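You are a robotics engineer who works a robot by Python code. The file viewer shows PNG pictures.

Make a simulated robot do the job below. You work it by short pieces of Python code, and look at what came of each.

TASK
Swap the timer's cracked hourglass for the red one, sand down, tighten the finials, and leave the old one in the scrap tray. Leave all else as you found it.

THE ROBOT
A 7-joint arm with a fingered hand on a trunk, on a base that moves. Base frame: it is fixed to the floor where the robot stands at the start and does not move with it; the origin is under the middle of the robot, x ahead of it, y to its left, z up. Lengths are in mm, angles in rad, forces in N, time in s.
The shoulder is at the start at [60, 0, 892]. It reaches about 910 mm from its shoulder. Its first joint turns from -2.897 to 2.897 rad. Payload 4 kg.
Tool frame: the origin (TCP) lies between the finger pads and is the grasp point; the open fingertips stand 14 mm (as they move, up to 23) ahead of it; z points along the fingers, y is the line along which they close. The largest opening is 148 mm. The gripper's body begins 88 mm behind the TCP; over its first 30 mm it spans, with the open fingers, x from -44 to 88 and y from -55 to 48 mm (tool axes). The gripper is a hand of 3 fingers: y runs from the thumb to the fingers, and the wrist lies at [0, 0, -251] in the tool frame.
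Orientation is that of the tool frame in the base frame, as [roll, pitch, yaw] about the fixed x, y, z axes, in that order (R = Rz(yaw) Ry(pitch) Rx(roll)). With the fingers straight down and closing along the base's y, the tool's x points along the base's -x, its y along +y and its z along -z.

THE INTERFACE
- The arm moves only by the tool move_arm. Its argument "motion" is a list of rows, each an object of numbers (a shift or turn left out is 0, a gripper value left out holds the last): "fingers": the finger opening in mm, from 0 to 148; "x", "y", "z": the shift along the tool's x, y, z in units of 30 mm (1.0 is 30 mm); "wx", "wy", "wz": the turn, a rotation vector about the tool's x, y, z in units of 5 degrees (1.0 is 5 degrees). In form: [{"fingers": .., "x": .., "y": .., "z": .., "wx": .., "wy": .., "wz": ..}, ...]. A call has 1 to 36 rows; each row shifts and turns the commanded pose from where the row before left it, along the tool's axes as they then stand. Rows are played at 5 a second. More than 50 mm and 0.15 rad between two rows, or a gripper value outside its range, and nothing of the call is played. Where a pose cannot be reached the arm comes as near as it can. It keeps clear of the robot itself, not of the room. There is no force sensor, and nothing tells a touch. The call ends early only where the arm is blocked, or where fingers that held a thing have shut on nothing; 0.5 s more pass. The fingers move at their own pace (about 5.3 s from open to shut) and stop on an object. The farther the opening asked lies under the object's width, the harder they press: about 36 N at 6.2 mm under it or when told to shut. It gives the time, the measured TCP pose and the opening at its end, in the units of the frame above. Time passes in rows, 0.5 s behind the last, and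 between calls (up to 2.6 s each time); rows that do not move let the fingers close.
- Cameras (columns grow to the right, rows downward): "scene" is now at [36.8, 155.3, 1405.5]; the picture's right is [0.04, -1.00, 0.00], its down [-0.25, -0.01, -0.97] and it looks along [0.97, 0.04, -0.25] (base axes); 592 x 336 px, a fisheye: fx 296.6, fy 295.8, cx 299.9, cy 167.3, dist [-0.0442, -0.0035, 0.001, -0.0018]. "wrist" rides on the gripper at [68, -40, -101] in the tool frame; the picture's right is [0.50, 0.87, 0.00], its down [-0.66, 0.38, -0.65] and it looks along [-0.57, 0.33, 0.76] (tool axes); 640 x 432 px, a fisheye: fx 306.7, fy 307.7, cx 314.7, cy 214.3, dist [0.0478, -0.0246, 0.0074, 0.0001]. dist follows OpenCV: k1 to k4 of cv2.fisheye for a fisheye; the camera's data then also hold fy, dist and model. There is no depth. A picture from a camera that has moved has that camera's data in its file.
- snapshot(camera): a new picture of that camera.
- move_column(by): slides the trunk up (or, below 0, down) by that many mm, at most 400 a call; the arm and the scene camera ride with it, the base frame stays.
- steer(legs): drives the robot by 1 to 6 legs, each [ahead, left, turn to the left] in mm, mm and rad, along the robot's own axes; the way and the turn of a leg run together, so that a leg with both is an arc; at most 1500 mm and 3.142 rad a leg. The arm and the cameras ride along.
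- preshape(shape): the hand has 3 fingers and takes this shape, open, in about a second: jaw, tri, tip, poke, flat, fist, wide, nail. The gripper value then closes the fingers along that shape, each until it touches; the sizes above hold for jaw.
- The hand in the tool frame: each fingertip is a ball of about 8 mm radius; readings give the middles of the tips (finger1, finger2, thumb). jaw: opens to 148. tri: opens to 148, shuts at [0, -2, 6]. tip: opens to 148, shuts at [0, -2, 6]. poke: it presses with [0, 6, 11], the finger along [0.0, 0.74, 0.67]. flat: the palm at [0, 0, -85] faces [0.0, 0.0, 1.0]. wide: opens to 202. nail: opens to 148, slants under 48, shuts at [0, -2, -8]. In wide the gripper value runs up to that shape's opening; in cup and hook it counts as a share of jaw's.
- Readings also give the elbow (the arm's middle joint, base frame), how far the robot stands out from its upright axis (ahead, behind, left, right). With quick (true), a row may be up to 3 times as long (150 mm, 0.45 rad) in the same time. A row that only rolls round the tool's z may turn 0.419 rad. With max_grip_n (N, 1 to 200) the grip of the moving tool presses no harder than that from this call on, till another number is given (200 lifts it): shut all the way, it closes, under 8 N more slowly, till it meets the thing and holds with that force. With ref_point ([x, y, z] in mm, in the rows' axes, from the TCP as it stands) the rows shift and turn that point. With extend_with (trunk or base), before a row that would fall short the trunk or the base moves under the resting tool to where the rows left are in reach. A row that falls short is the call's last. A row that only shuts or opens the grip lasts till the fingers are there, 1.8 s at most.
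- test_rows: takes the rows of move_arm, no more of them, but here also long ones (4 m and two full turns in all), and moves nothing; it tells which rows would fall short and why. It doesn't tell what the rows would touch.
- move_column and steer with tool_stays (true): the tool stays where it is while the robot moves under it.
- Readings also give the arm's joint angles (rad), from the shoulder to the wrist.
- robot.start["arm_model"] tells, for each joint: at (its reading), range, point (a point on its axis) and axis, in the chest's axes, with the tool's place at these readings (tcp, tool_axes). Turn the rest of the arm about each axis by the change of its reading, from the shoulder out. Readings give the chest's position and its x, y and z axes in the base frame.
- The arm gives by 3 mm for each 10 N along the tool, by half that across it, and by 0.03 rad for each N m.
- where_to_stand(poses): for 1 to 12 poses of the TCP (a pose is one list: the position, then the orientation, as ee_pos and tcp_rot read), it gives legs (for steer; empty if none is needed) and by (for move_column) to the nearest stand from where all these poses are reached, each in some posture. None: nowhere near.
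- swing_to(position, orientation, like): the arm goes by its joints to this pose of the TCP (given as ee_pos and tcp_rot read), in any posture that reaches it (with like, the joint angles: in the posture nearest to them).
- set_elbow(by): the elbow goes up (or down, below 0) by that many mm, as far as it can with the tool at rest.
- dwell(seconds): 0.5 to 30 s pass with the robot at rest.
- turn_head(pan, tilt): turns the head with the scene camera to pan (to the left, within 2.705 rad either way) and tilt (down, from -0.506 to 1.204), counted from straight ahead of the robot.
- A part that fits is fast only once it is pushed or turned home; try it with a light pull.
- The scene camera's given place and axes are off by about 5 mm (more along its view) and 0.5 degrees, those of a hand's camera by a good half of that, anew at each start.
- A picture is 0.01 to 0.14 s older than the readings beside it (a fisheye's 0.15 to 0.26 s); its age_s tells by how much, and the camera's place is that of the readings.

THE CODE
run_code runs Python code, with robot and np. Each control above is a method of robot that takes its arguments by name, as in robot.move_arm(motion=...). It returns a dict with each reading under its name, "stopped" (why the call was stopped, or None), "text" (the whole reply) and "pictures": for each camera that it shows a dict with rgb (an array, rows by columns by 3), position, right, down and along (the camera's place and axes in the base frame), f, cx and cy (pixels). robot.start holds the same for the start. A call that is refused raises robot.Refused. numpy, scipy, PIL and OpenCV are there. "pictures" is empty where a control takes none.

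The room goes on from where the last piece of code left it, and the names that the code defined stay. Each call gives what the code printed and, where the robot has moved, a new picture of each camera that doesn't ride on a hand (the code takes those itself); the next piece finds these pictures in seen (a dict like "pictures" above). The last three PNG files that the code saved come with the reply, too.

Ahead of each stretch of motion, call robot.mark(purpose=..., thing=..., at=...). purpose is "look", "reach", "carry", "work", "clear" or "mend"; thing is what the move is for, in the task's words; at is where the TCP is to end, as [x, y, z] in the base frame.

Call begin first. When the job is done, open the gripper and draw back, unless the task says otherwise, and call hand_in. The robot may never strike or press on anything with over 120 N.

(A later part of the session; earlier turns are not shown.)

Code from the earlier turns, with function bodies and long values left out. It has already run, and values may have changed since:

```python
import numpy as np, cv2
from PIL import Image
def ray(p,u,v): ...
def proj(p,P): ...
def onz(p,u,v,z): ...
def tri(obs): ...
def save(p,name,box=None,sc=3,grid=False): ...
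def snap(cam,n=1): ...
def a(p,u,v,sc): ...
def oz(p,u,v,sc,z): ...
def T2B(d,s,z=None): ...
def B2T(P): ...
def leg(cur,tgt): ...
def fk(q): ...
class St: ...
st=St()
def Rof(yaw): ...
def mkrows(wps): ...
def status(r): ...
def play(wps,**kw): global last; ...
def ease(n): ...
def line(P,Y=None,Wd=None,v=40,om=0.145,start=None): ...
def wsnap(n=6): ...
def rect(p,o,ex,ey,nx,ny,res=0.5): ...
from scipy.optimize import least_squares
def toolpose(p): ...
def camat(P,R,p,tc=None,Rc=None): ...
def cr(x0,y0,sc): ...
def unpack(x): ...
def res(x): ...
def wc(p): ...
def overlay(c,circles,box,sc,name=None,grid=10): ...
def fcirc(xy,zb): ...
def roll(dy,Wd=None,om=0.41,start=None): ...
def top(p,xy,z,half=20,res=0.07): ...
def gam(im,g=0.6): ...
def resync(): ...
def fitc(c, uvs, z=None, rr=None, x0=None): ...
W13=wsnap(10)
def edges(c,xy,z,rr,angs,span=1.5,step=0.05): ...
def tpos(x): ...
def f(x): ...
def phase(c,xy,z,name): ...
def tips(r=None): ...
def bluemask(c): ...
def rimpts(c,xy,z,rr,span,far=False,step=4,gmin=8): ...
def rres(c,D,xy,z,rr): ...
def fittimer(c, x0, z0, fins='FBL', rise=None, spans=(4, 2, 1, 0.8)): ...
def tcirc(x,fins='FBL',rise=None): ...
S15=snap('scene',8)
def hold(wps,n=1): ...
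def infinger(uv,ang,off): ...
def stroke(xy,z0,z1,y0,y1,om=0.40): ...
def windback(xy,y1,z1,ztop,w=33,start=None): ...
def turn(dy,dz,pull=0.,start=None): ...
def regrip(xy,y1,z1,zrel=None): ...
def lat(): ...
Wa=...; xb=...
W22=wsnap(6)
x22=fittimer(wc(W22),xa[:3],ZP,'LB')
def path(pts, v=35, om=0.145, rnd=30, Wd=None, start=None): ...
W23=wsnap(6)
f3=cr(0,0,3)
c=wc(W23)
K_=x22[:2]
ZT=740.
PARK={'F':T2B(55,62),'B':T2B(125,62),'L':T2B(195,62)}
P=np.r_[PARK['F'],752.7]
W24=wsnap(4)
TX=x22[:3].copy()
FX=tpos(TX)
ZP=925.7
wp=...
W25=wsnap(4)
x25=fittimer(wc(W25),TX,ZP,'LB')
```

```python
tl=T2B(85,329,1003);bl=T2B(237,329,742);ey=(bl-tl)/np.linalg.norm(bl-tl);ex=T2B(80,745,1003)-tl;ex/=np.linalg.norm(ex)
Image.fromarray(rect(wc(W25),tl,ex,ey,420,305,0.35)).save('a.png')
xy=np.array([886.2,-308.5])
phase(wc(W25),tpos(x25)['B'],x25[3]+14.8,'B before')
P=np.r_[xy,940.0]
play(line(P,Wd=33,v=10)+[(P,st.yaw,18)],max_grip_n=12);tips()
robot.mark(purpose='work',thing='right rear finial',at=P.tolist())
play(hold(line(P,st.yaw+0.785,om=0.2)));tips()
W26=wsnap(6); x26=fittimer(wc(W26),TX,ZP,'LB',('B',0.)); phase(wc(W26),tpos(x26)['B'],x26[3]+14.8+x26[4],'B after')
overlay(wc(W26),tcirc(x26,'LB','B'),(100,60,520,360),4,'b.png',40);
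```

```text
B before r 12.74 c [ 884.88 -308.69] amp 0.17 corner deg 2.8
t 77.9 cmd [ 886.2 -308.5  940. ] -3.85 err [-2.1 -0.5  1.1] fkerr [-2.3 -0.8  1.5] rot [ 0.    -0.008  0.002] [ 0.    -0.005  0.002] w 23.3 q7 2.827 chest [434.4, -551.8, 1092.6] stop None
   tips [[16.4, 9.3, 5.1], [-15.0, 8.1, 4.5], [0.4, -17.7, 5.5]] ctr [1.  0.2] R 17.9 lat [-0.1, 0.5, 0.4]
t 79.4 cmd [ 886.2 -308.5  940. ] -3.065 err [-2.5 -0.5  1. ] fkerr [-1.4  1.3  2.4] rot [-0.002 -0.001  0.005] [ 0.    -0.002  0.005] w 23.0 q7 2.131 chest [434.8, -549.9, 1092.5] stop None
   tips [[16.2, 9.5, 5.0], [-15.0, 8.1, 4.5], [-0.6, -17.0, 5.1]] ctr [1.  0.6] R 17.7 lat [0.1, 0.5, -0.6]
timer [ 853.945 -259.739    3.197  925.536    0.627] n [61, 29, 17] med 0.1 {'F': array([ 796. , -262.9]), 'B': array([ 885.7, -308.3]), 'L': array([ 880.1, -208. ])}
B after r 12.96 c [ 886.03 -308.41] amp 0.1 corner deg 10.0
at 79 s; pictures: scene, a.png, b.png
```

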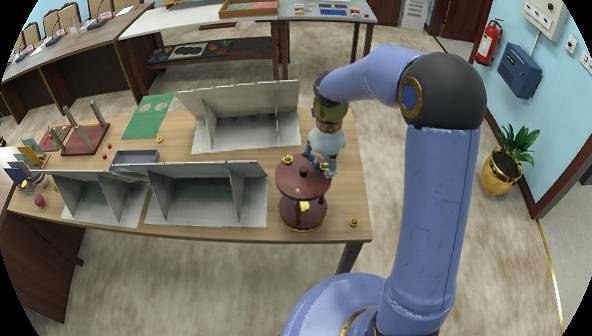

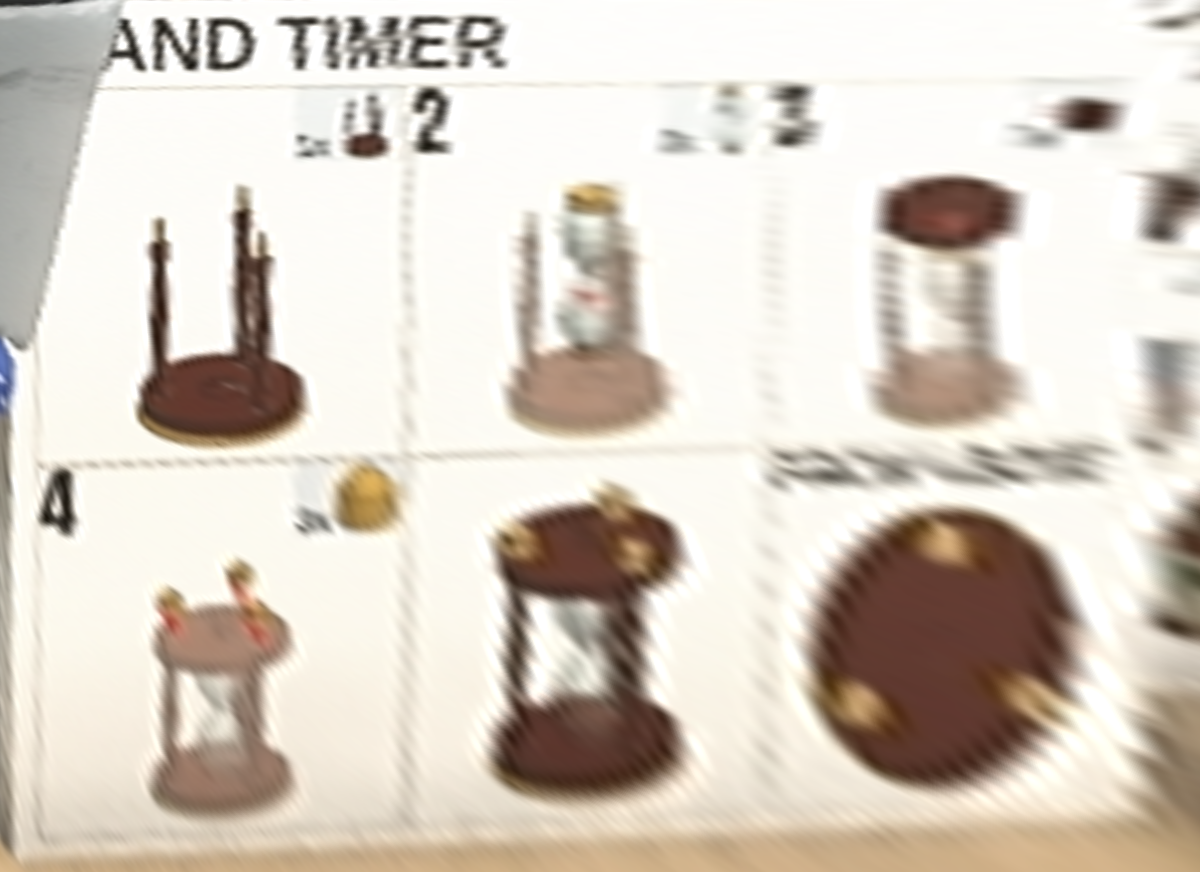

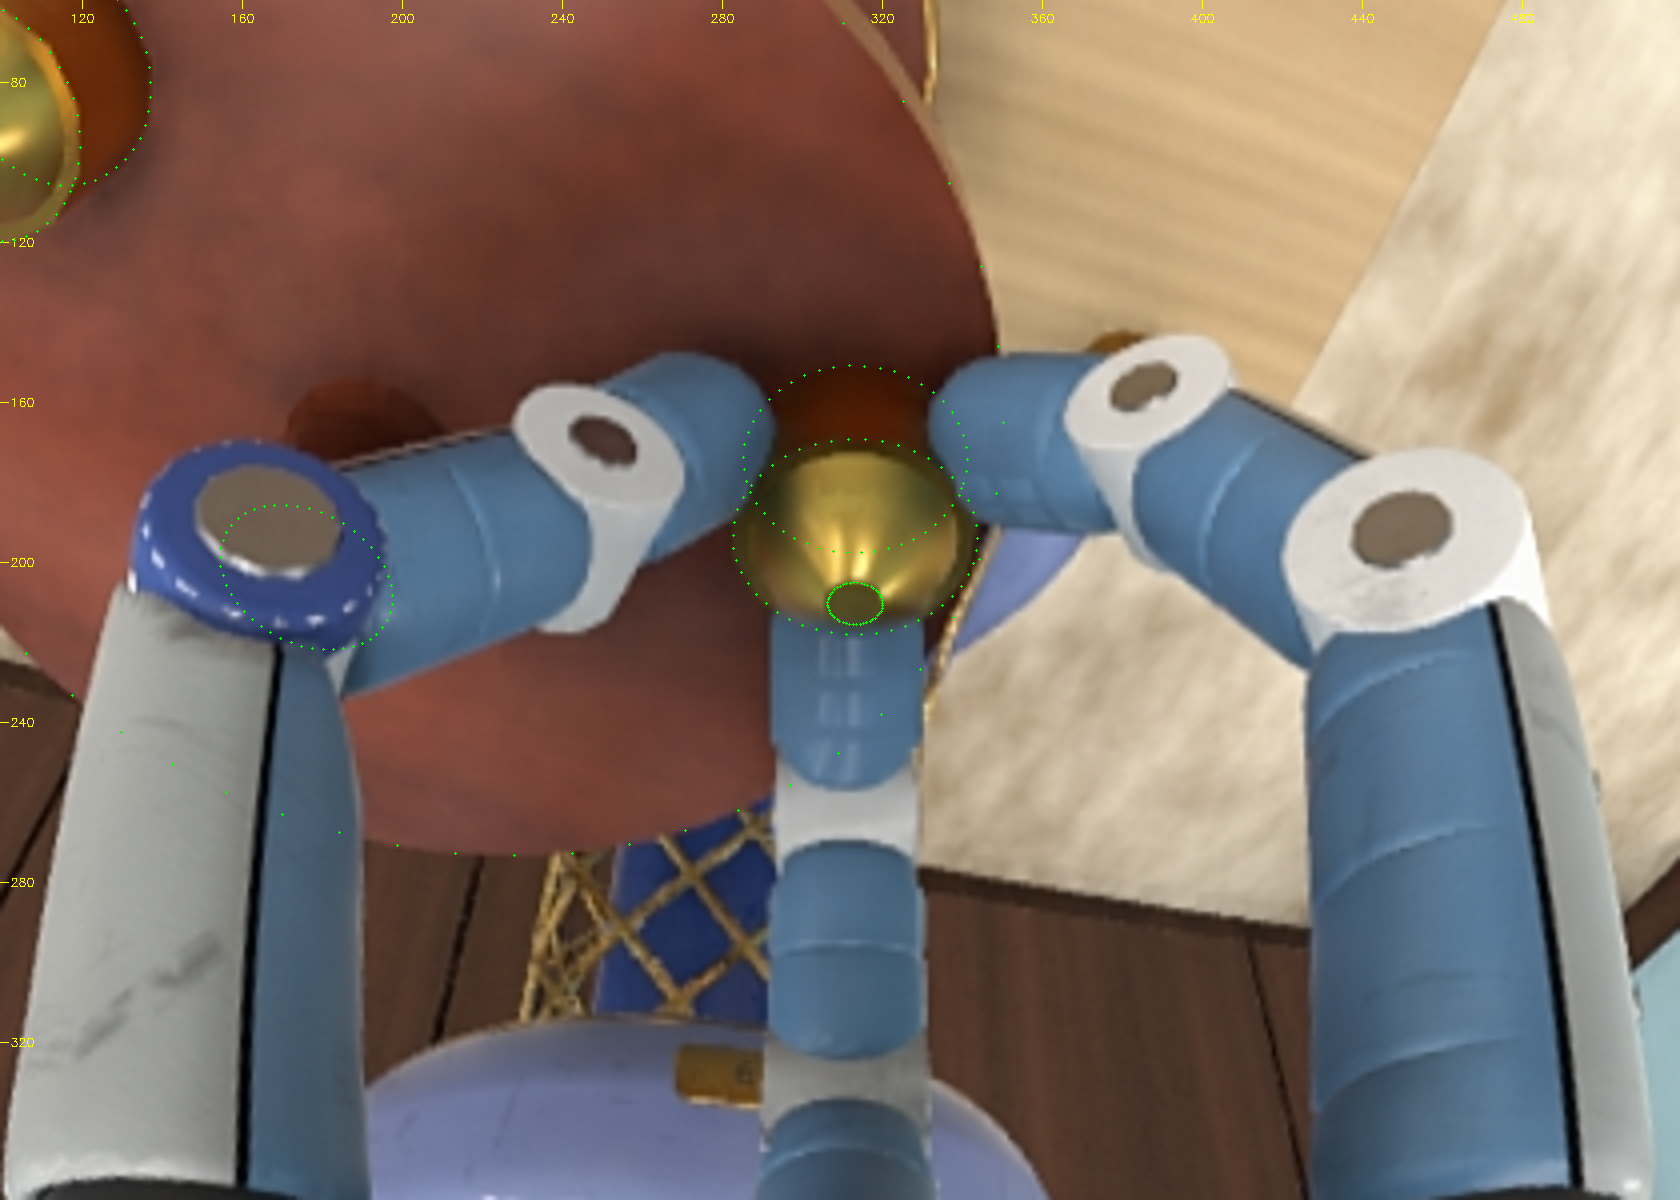

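```python
def check(k,fins,x0,r0):
    global Wa
    Wa=wsnap(4); x_=fittimer(wc(Wa),x0[:3],ZP,fins,(k,r0))
    assert abs(lat()).max()<3.5 and last['width']>20,'grip'
    return x_
xy=np.array([886.0,-308.5])
play(hold(turn(2.45-st.yaw,0.6)),max_grip_n=8);tips()
xa=check('B','LB',TX,1.5)
try:
  for it in (1,2,3):
    play(regrip(xy,-3.85,939.2+1.25*it,st.p[2]))
    xb=check('B','LB',xa,1.25*it+0.3)
    play(hold(turn(6.3,1.25,1.5 if it==3 else 0))); tips()
    xa=check('B','LB',xb,xb[4]+(2.5 if it==3 else 1.25))
finally:
  overlay(wc(Wa),tcirc(xa,'LB','B'),(100,60,520,360),4,'b.png',40);
```

```text
t 83.0 cmd [ 886.2 -308.5  940.6] 2.45 err [-1.3 -0.7  1.1] fkerr [-0.6  0.6  1.5] rot [0.006 0.    0.003] [0.005 0.001 0.003] w 24.1 q7 -2.721 chest [434.4, -550.9, 1092.1] stop None
   tips [[16.4, 8.9, 5.4], [-14.2, 9.5, 5.5], [0.8, -18.0, 5.0]] ctr [ 0.9 -0.1] R 17.9 lat [-0.5, -1.1, 0.8]
timer [ 853.11  -261.668    3.235  925.184    1.763] n [56, 12, 19] med 0.09 {'F': array([ 795.4, -267.1]), 'B': array([ 886.7, -309. ]), 'L': array([ 877.3, -208.9])}
t 89.8 cmd [ 886.  -308.5  940.4] -3.85 err [ 1.1 -0.3  0.5] fkerr [0.2 1.2 1.2] rot [ 0.001 -0.004  0.001] [ 0.001 -0.004  0.003] w 23.5 q7 2.827 chest [434.7, -551.0, 1091.9] stop None
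timer [ 854.084 -259.637    3.201  925.583    1.549] n [54, 14, 19] med 0.09 {'F': array([ 796.2, -263.1]), 'B': array([ 886., -308.]), 'L': array([ 880. , -207.8])}
t 93.8 cmd [ 886.  -308.5  941.7] 2.45 err [-2.4  1.2 -0.2] fkerr [-1.   1.2  0.2] rot [-0.003 -0.001  0.007] [-0.001 -0.001  0.006] w 22.8 q7 -2.71 chest [434.5, -550.9, 1092.0] stop None
   tips [[10.8, 16.4, 5.2], [-13.6, 7.0, 3.5], [0.8, -18.0, 5.0]] ctr [ 3.1 -0. ] R 18.1 lat [8.8, 0.7, 0.8]
timer [ 854.378 -260.494    3.217  925.577    1.817] n [58, 15, 13] med 0.14 {'F': array([ 796.5, -264.9]), 'B': array([ 887.1, -308.4]), 'L': array([ 879.5, -208.2])}
Traceback (most recent call last):
  File "code43", line 15, in <module>
    xa=check('B','LB',xb,xb[4]+(2.5 if it==3 else 1.25))
  File "code43", line 5, in check
    assert abs(lat()).max()<3.5 and last['width']>20,'grip'
           ^^^^^^^^^^^^^^^^^^^^^^^^^^^^^^^^^^^^^^^^^
AssertionError: grip
at 94 s; pictures: scene, b.png
```

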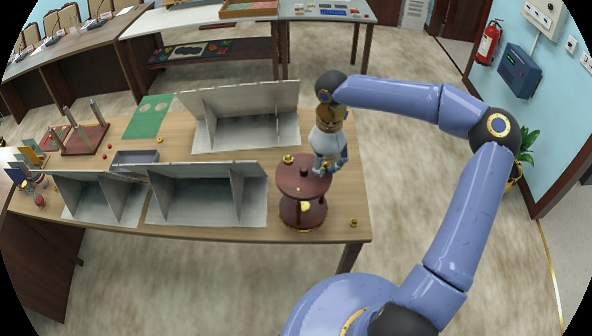

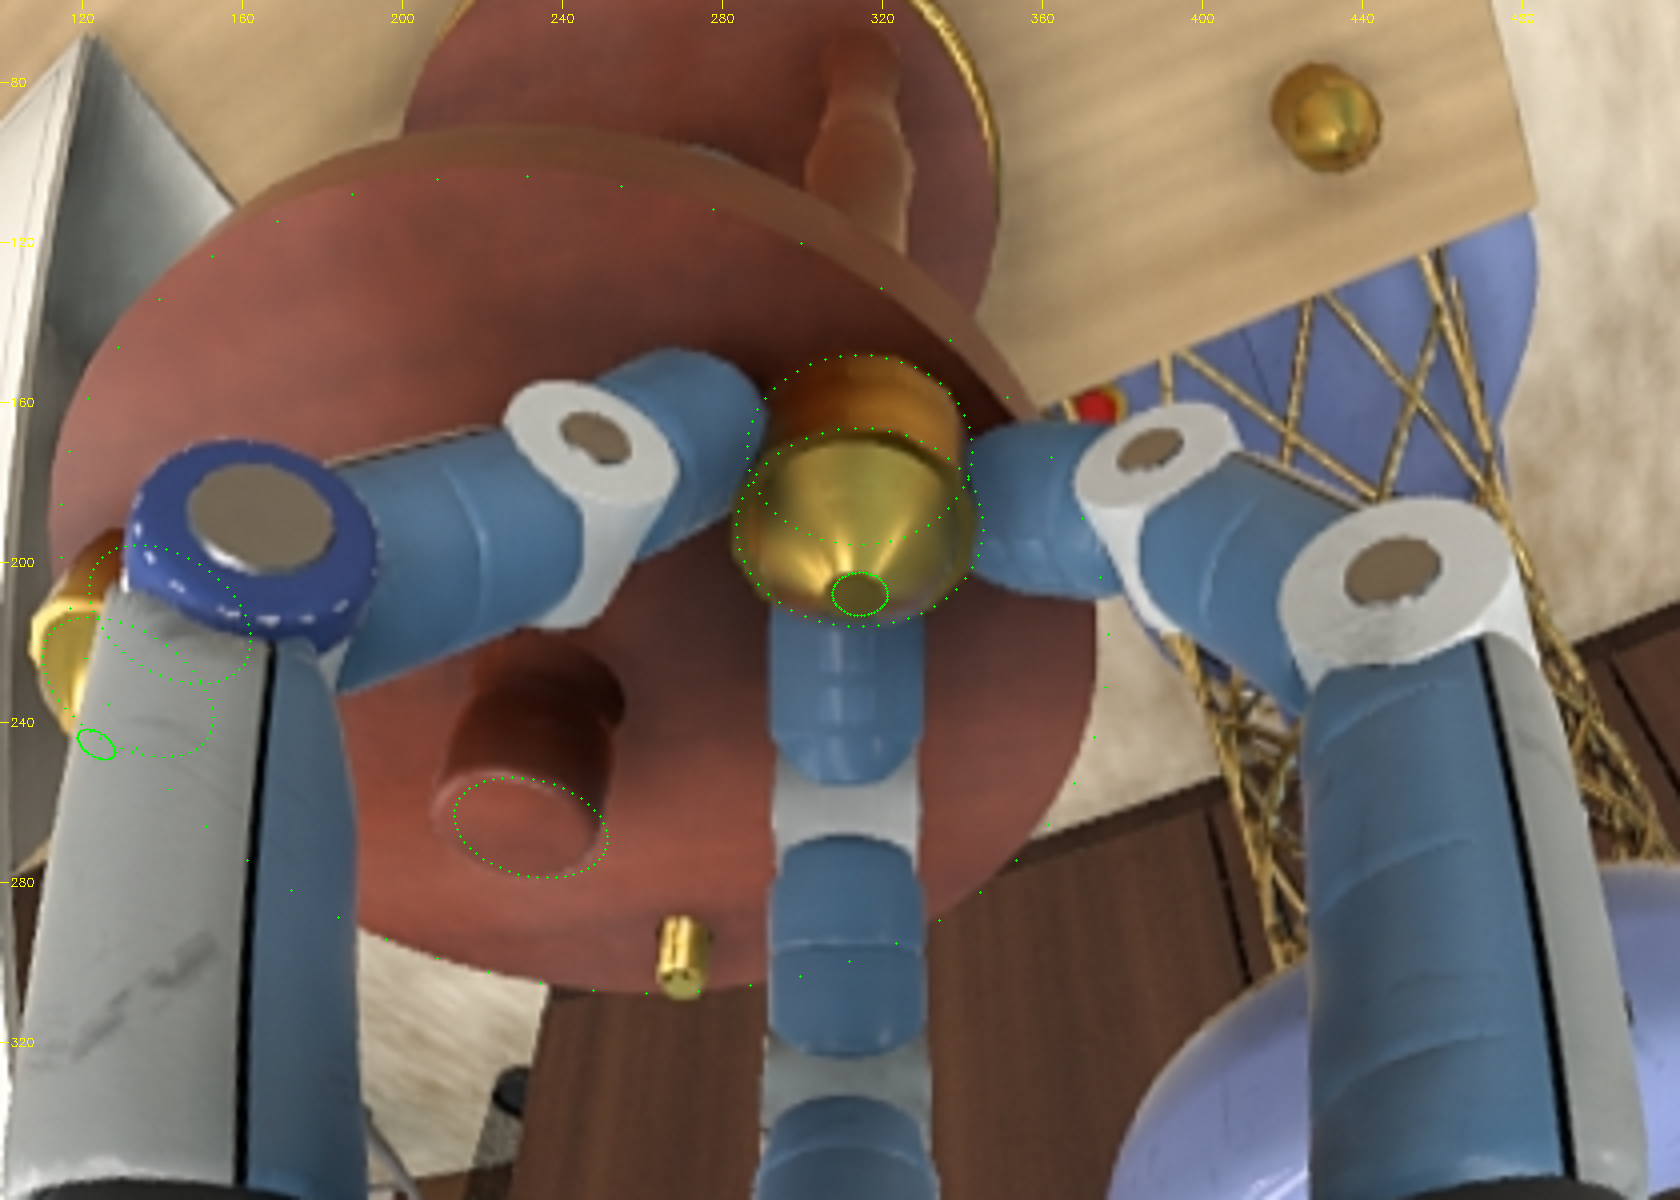

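```python
def regrip(xy,y1,z1,zrel=None,w=21):
    p0=np.r_[st.p[:2],z1 if zrel is None else zrel]
    return [(p0,st.yaw,33)]+windback(xy,y1,z1,951,start=(p0,st.yaw))+[(np.r_[xy,z1],y1,w)]
xy=np.array([885.7,-308.7])
play(regrip(xy,-3.85,941.9,st.p[2]),max_grip_n=6);tips()
xb=check('B','LB',xb,2.7)
overlay(wc(Wa),tcirc(xb,'LB','B'),(100,60,520,360),4,'b.png',40);
```

```text
t 100.0 cmd [ 885.7 -308.7  941.9] -3.85 err [-2.2  1.  -0.6] fkerr [-0.8  0.  -0.2] rot [-0.005  0.     0.003] [-0.002 -0.     0.002] w 23.7 q7 2.85 chest [434.9, -551.4, 1092.1] stop None
   tips [[16.9, 10.2, 6.0], [-15.5, 8.1, 4.8], [0.8, -18.0, 5.0]] ctr [1.3 0.4] R 18.4 lat [0.4, 0.7, 0.8]
timer [ 853.433 -260.151    3.191  925.832    1.691] n [56, 14, 19] med 0.07 {'F': array([ 795.5, -263. ]), 'B': array([ 884.9, -308.9]), 'L': array([ 879.9, -208.6])}
at 100 s; pictures: scene, b.png
```

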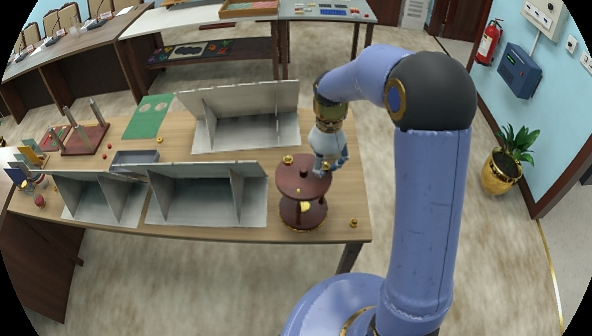

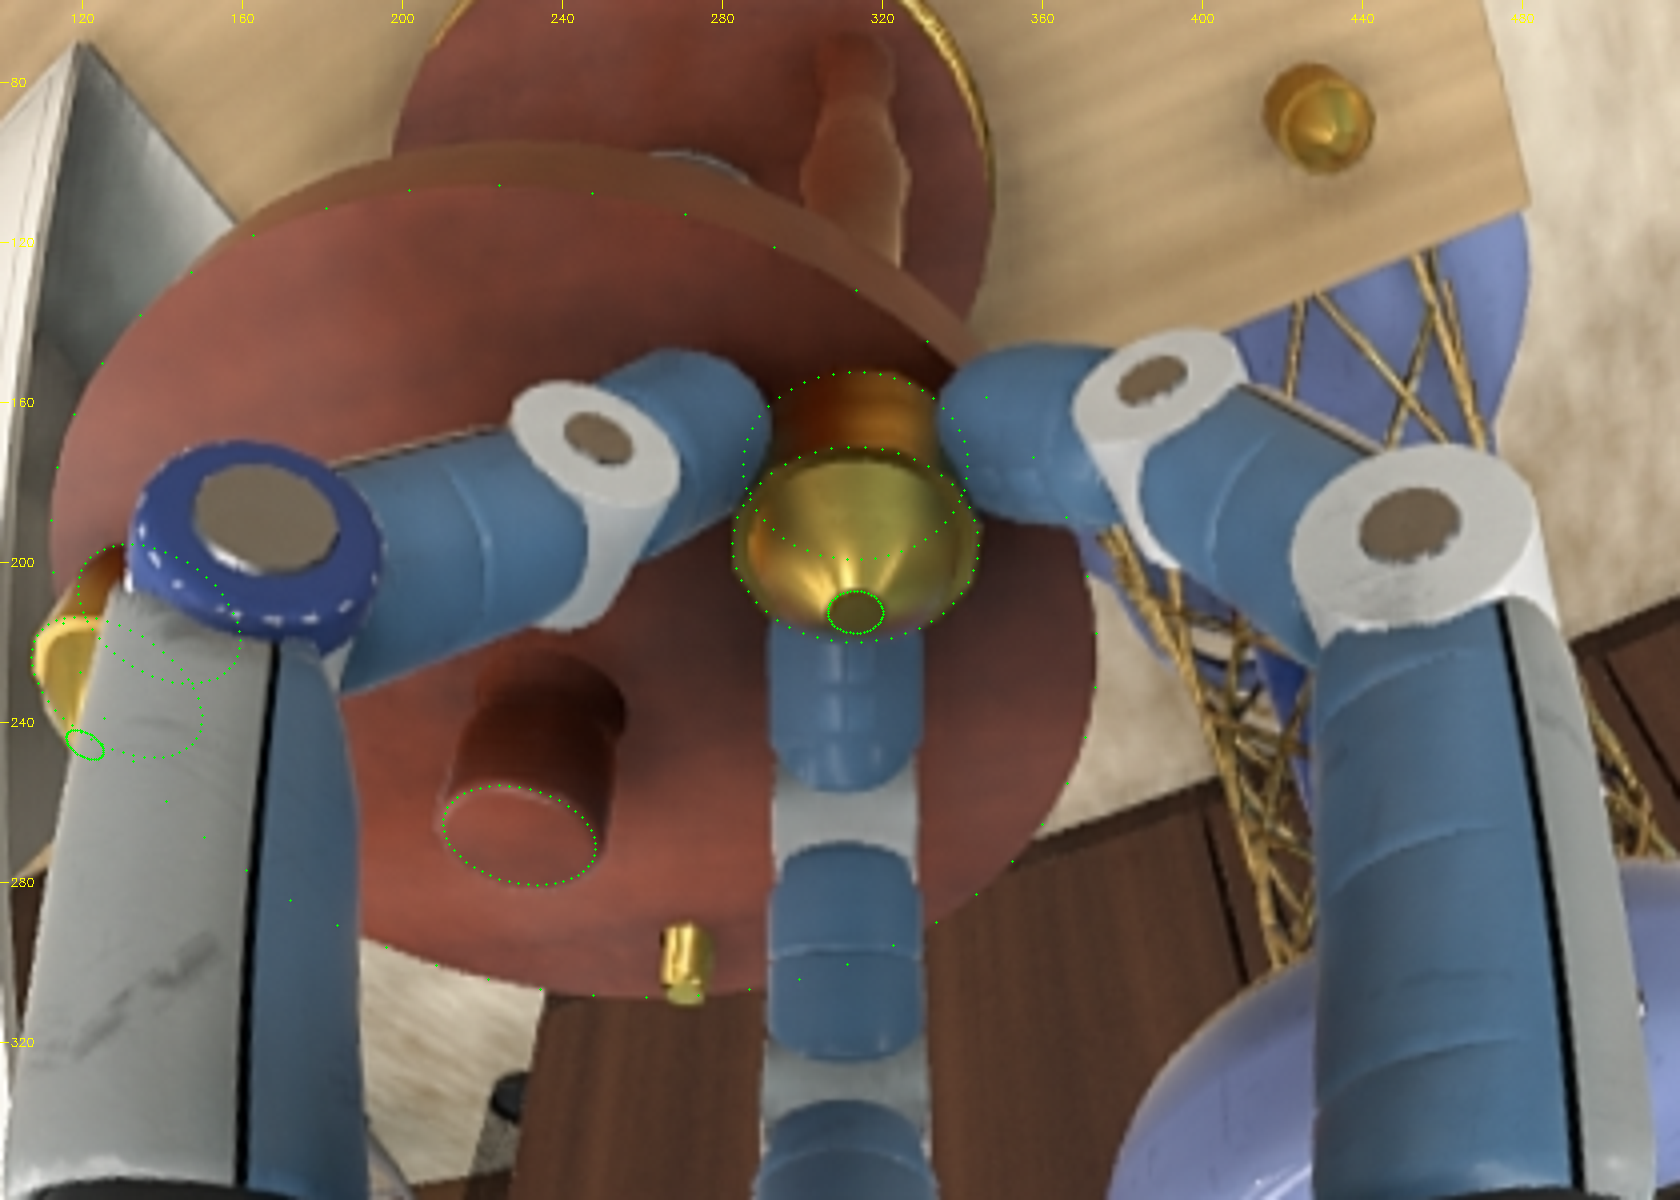

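```python
HIST=[Wa]
x_=fittimer(wc(W25),TX,ZP,'LB',('B',0.))
phase(wc(Wa),tpos(xb)['B'],xb[3]+14.8+xb[4],'B before')
W27=Wa
play(hold(line(st.p+[0,0,0.25],st.yaw+1.31,om=0.27)));tips()
xa=check('B','LB',xb,2.0);phase(wc(Wa),tpos(xa)['B'],xa[3]+14.8+xa[4],'B after')
save(gam(np.hstack([W27['rgb'][135:265,250:380],Wa['rgb'][135:265,250:380]])),'a.png',sc=7)
```

```text
timer [ 853.594 -260.211    3.195  925.378    0.283] n [55, 7, 33] med 0.08 {'F': array([ 795.7, -263.3]), 'B': array([ 885.2, -308.8]), 'L': array([ 879.9, -208.5])}
B before r 12.85 c [ 885.06 -308.96] amp 0.13 corner deg 0.5
t 101.6 cmd [ 885.7 -308.7  942.2] -2.54 err [-0.6  0.3  0.4] fkerr [-0.5 -1.2  0.1] rot [-0.002  0.004  0.007] [-0.001  0.002  0.008] w 23.8 q7 1.677 chest [434.7, -551.7, 1092.0] stop None
   tips [[16.3, 10.3, 4.9], [-16.3, 7.8, 5.6], [0.8, -17.0, 4.6]] ctr [0.6 1.2] R 18.2 lat [0.8, 1.4, 0.8]
timer [ 851.252 -262.209    3.261  926.103    3.502] n [63, 14, 19] med 0.09 {'F': array([ 793.7, -269.1]), 'B': array([ 886. , -308.6]), 'L': array([ 874.1, -208.9])}
B after r 12.73 c [ 886.28 -308.66] amp 0.2 corner deg 10.6
at 102 s; pictures: scene, a.png
```

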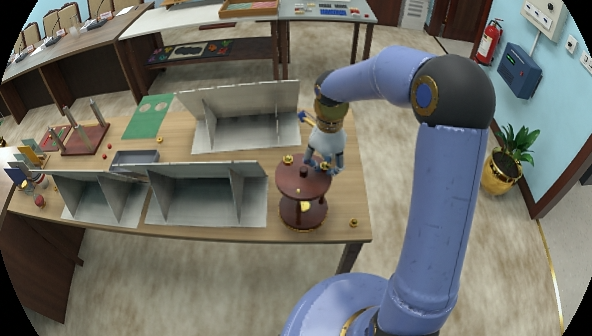

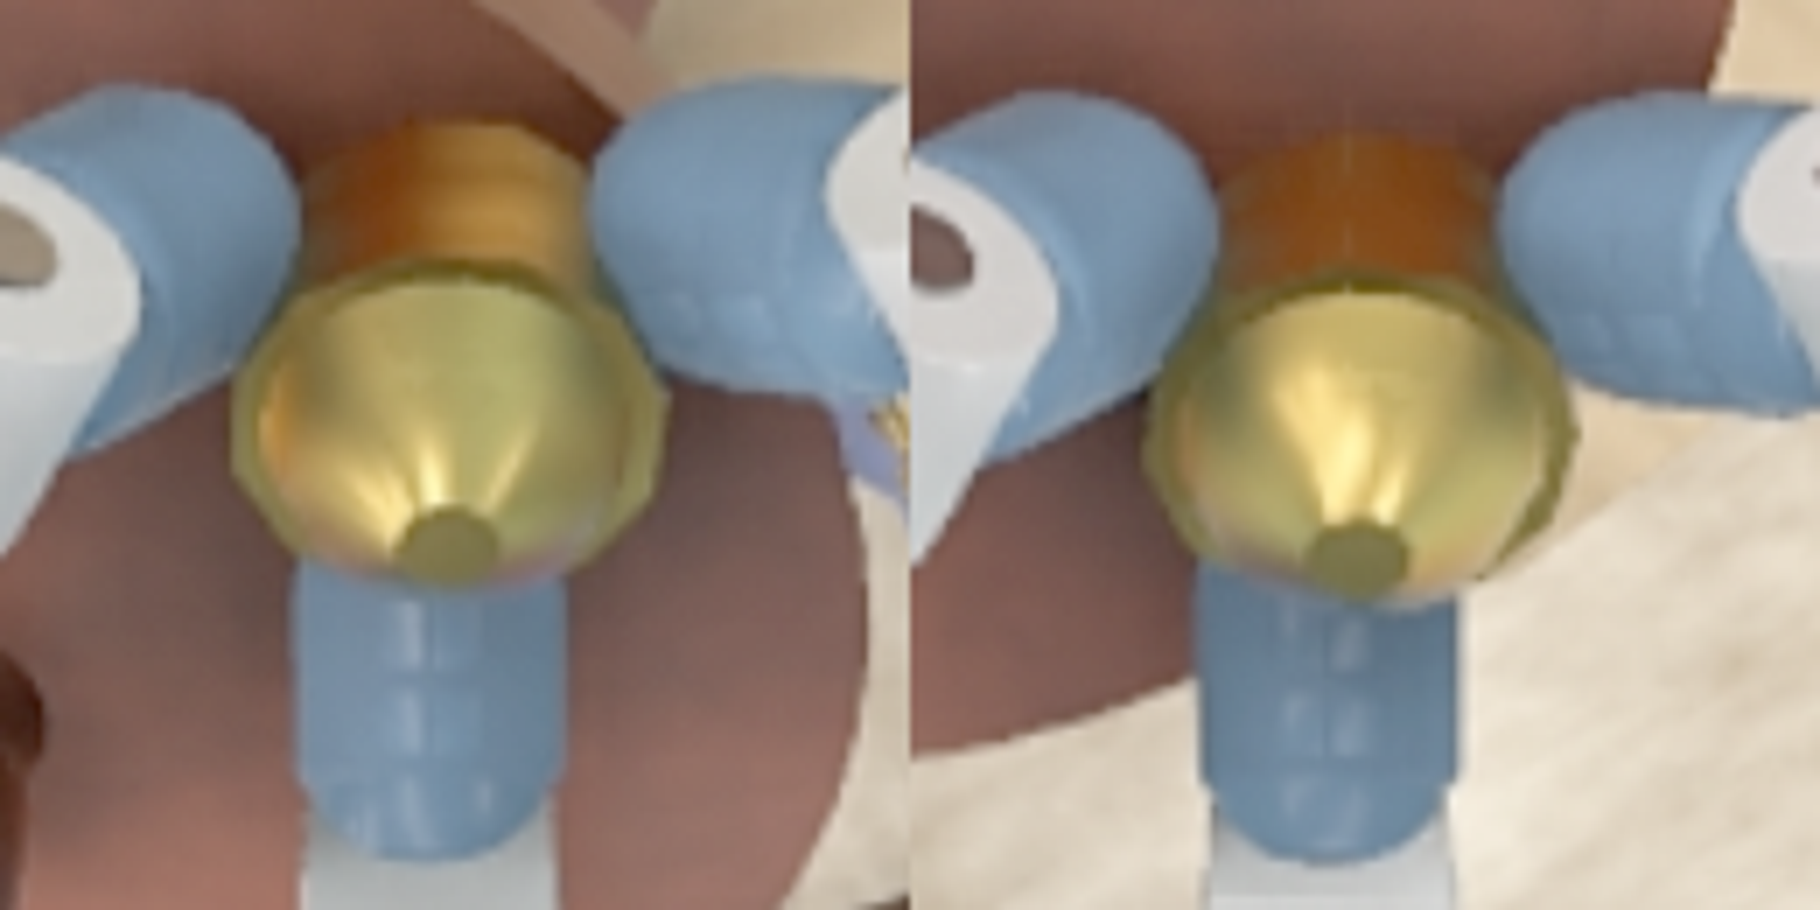

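```python
W28=wsnap(6)
overlay(wc(W28),tcirc(xb,'LB','B'),(0,0,480,300),4,'b.png',40);
S28=snap('scene',8)
save(np.hstack([S15['rgb'][140:245,260:350],S28['rgb'][140:245,260:350]]),'a.png',sc=9,grid=10)
x_=fittimer(wc(W28),xb[:3],ZP,'LB',('B',2.))
```

```text
timer [ 851.259 -262.206    3.262  926.11     3.517] n [63, 14, 19] med 0.1 {'F': array([ 793.7, -269.2]), 'B': array([ 886.1, -308.6]), 'L': array([ 874. , -208.9])}
at 102 s; pictures: b.png, a.png
```

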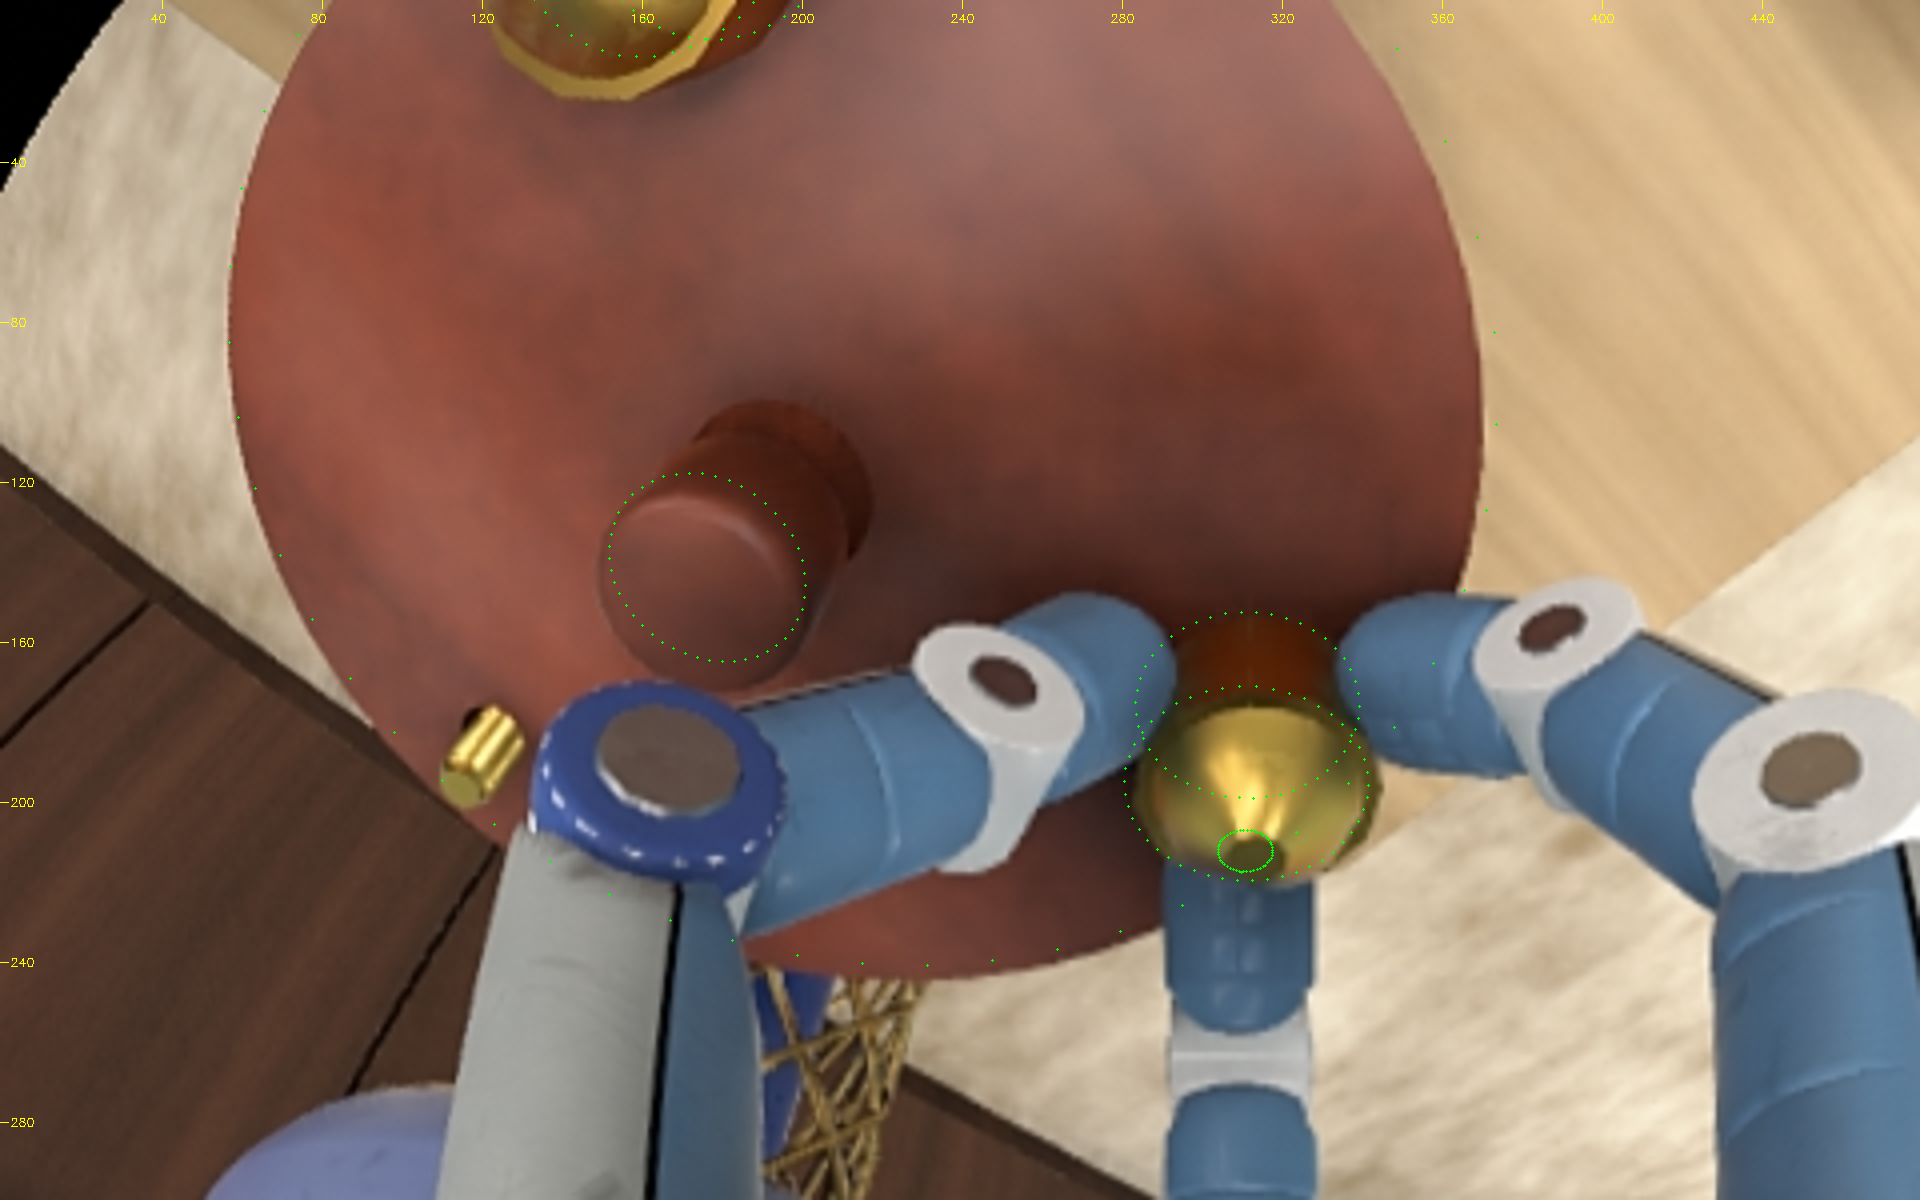

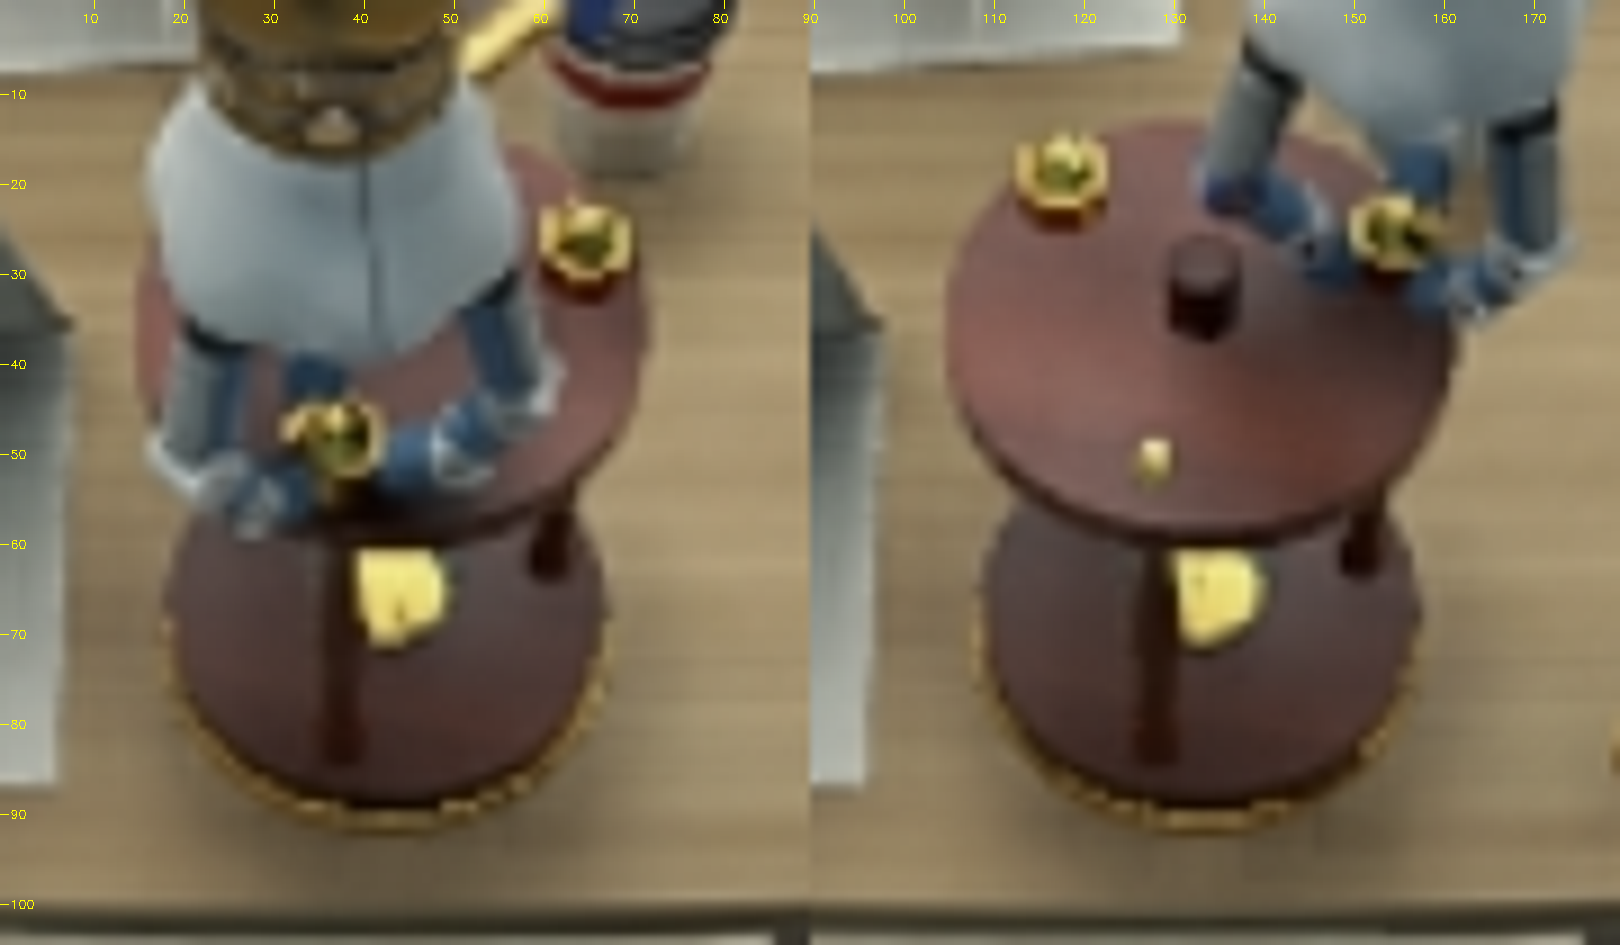

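```python
def turn(dy,dz,pull=0.,start=None,om=0.36):
    p0,y0=(st.p,st.yaw) if start is None else start
    sg=np.sign(dy);tail=[0.145,0.06] ;body=abs(dy)-0.145-sum(tail);n=int(np.ceil(body/om))
    o=[(p0.copy(),y0+sg*0.145,None)];dzs=np.clip(dz/n,-0.135,0.135)
    for i in range(n): o.append((o[-1][0]+[0,0,dzs],o[-1][1]+sg*body/n,None))
    for t in tail: o.append((o[-1][0]+[0,0,(pull+dz-n*dzs)/2],o[-1][1]+sg*t,None))
    return o
def gap(k,fins,x0,r0):
    global Wa
    Wa=wsnap(4);HIST.append(Wa); x_=fittimer(wc(Wa),x0[:3],ZP,fins,(k,r0))
    print('   TCP over plate',(toolpose(Wa)[0][2]-x_[3]).round(2)); return x_
play(turn(2.45-st.yaw,1.2));tips()
assert last['width']>20
play(regrip(xy,-3.85,944.0,st.p[2]));tips()
xb=gap('B','LB',xb,3.9)
play(hold(turn(6.35,1.3,2.0)));tips()
xa=gap('B','LB',xb,6.5)
overlay(wc(Wa),tcirc(xa,'LB','B'),(100,60,520,360),4,'b.png',40);
```

```text
t 105.2 cmd [ 885.7 -308.7  943.4] 2.45 err [-0.2 -0.3  0.2] fkerr [-1.2  0.1 -0. ] rot [ 0.005  0.002 -0.   ] [0.002 0.002 0.002] w 23.0 q7 -2.702 chest [434.7, -551.5, 1093.0] stop None
   tips [[16.4, 10.1, 5.9], [-14.7, 8.2, 5.0], [0.0, -17.8, 4.6]] ctr [1.4 0.1] R 18.0 lat [0.5, 0.2, -0.0]
t 111.5 cmd [ 885.7 -308.7  944. ] -3.85 err [-1.  -1.1  0.1] fkerr [-1.5 -0.9 -1.2] rot [0.005 0.004 0.006] [0.003 0.004 0.006] w 24.6 q7 2.836 chest [434.8, -551.1, 1091.3] stop None
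   tips [[16.9, 9.0, 5.4], [-14.7, 8.2, 5.0], [0.0, -19.1, 4.8]] ctr [ 1.3 -0.8] R 18.4 lat [-0.7, 0.2, -0.0]
timer [ 853.791 -260.733    3.195  925.81     3.186] n [57, 13, 18] med 0.09 {'F': array([ 795.9, -263.8]), 'B': array([ 885.4, -309.3]), 'L': array([ 880.1, -209. ])}
   TCP over plate 17.81
t 115.8 cmd [ 885.7 -308.7  947.3] 2.5 err [-0.5  0.8 -2.3] fkerr [-0.4  0.1 -0.5] rot [0.    0.005 0.001] [0.001 0.003 0.001] w 23.0 q7 -2.751 chest [435.5, -551.3, 1093.2] stop None
   tips [[16.8, 9.8, 6.5], [-15.1, 9.9, 6.7], [0.5, -17.8, 5.5]] ctr [0.8 0.6] R 18.4 lat [0.1, -1.0, 0.5]
timer [ 851.95  -261.663    3.232  926.207    4.078] n [57, 15, 19] med 0.1 {'F': array([ 794.2, -266.9]), 'B': array([ 885.4, -309.1]), 'L': array([ 876.3, -209. ])}
   TCP over plate 20.17
at 116 s; pictures: scene, b.png
```

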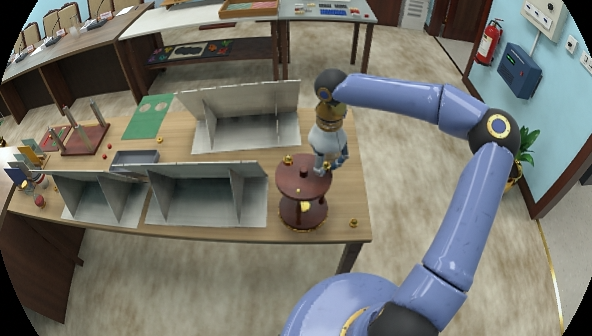

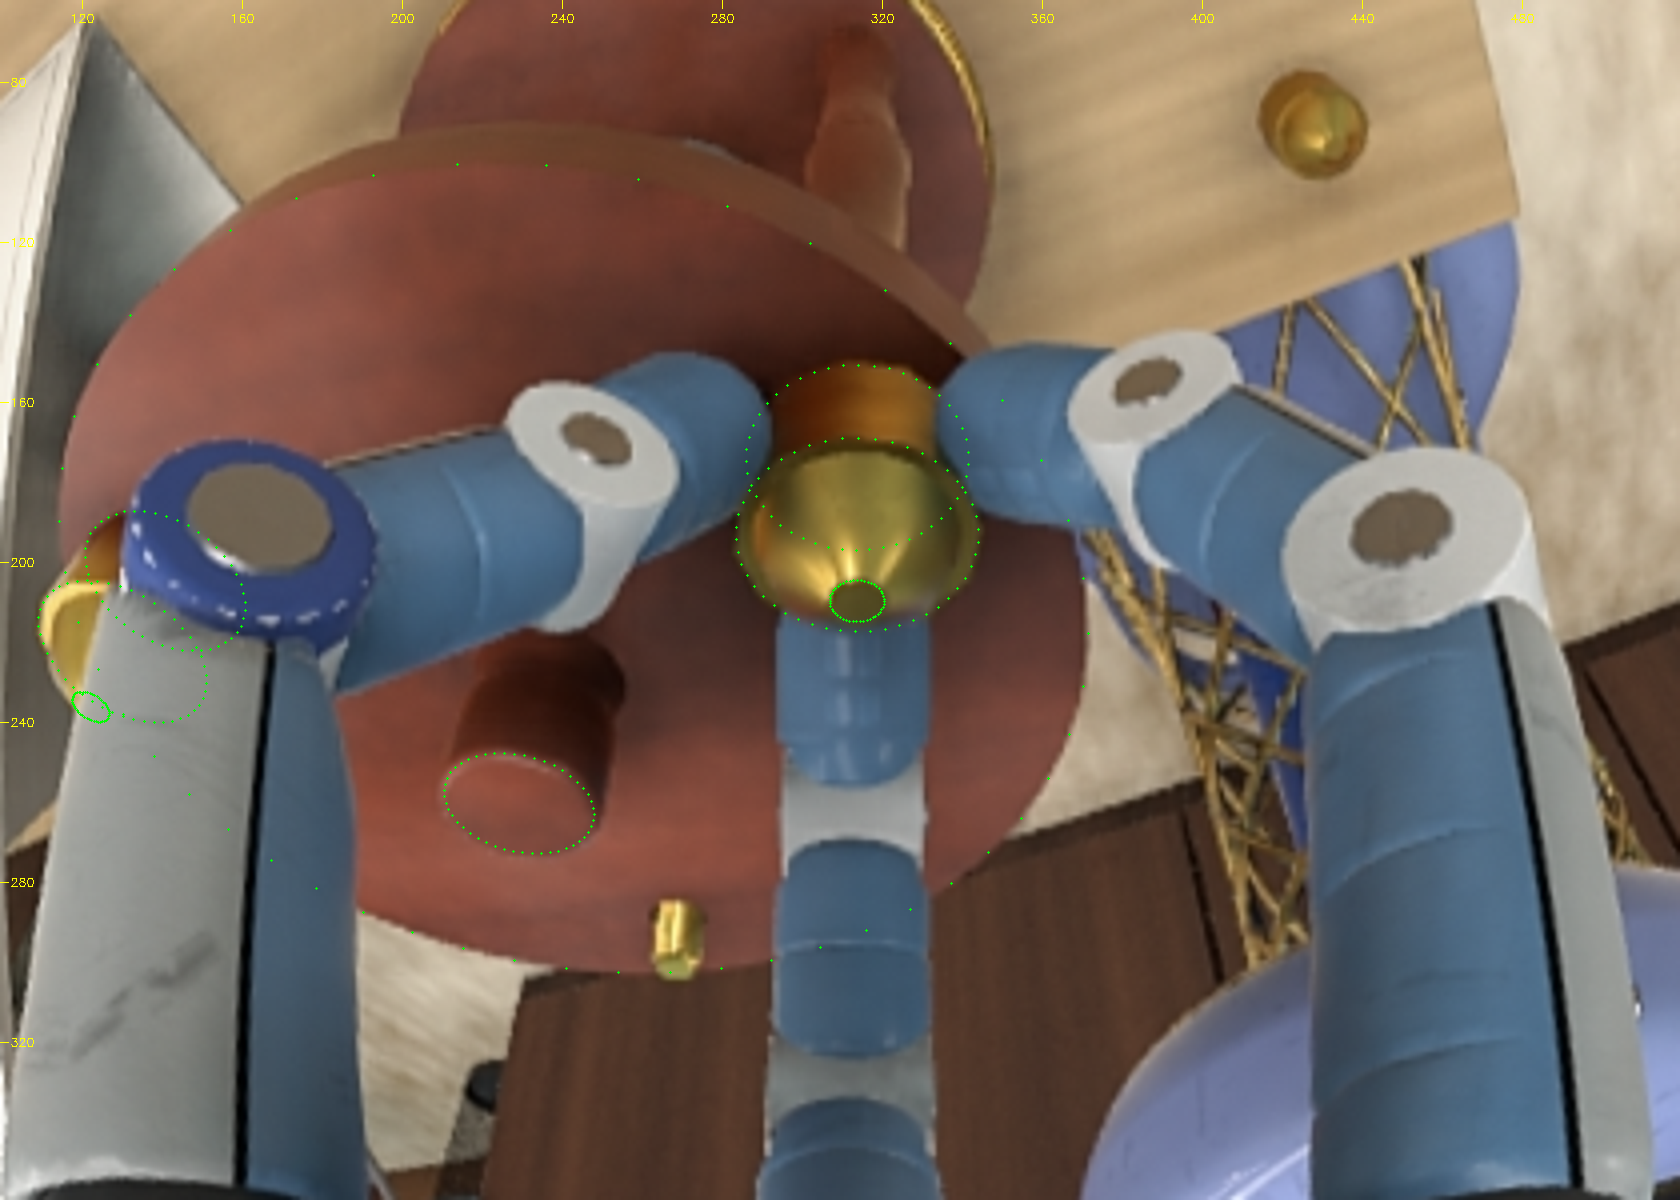

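```python
play(regrip(xy,-3.85,945.0,st.p[2]-1.5));tips()
xb=gap('B','LB',xb,4.2)
play(hold(turn(6.2,1.3,2.0)));tips()
xa=gap('B','LB',xb,7)
overlay(wc(Wa),tcirc(xa,'LB','B'),(100,60,520,360),4,'b.png',40);
```

```text
t 121.2 cmd [ 885.7 -308.7  945. ] -3.85 err [-0.8  1.1 -0.1] fkerr [-0.4 -0.4  1. ] rot [0.003 0.003 0.003] [0.004 0.003 0.003] w 25.1 q7 2.848 chest [435.5, -551.4, 1092.8] stop None
   tips [[16.8, 9.8, 6.5], [-15.0, 9.6, 4.6], [0.0, -18.8, 5.1]] ctr [ 1.  -0.1] R 18.7 lat [0.1, -0.8, -0.0]
timer [ 854.248 -260.758    3.194  925.072    4.642] n [57, 13, 19] med 0.09 {'F': array([ 796.3, -263.8]), 'B': array([ 885.9, -309.4]), 'L': array([ 880.6, -209.1])}
   TCP over plate 20.24
t 125.7 cmd [ 885.7 -308.7  948.3] 2.35 err [-0.6 -0.1 -0.4] fkerr [-0.6  0.6  0.9] rot [ 0.001 -0.001  0.003] [ 0.001 -0.001  0.004] w 23.5 q7 -2.604 chest [435.5, -551.3, 1092.7] stop None
   tips [[16.8, 9.8, 6.5], [-15.0, 9.6, 4.6], [-0.5, -17.7, 6.4]] ctr [1.  0.6] R 18.3 lat [0.1, -0.8, -0.5]
timer [ 854.099 -261.063    3.208  925.171    8.408] n [56, 9, 19] med 0.08 {'F': array([ 796.2, -264.9]), 'B': array([ 886.4, -309.3]), 'L': array([ 879.7, -209. ])}
   TCP over plate 23.31
at 126 s; pictures: scene, b.png
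```

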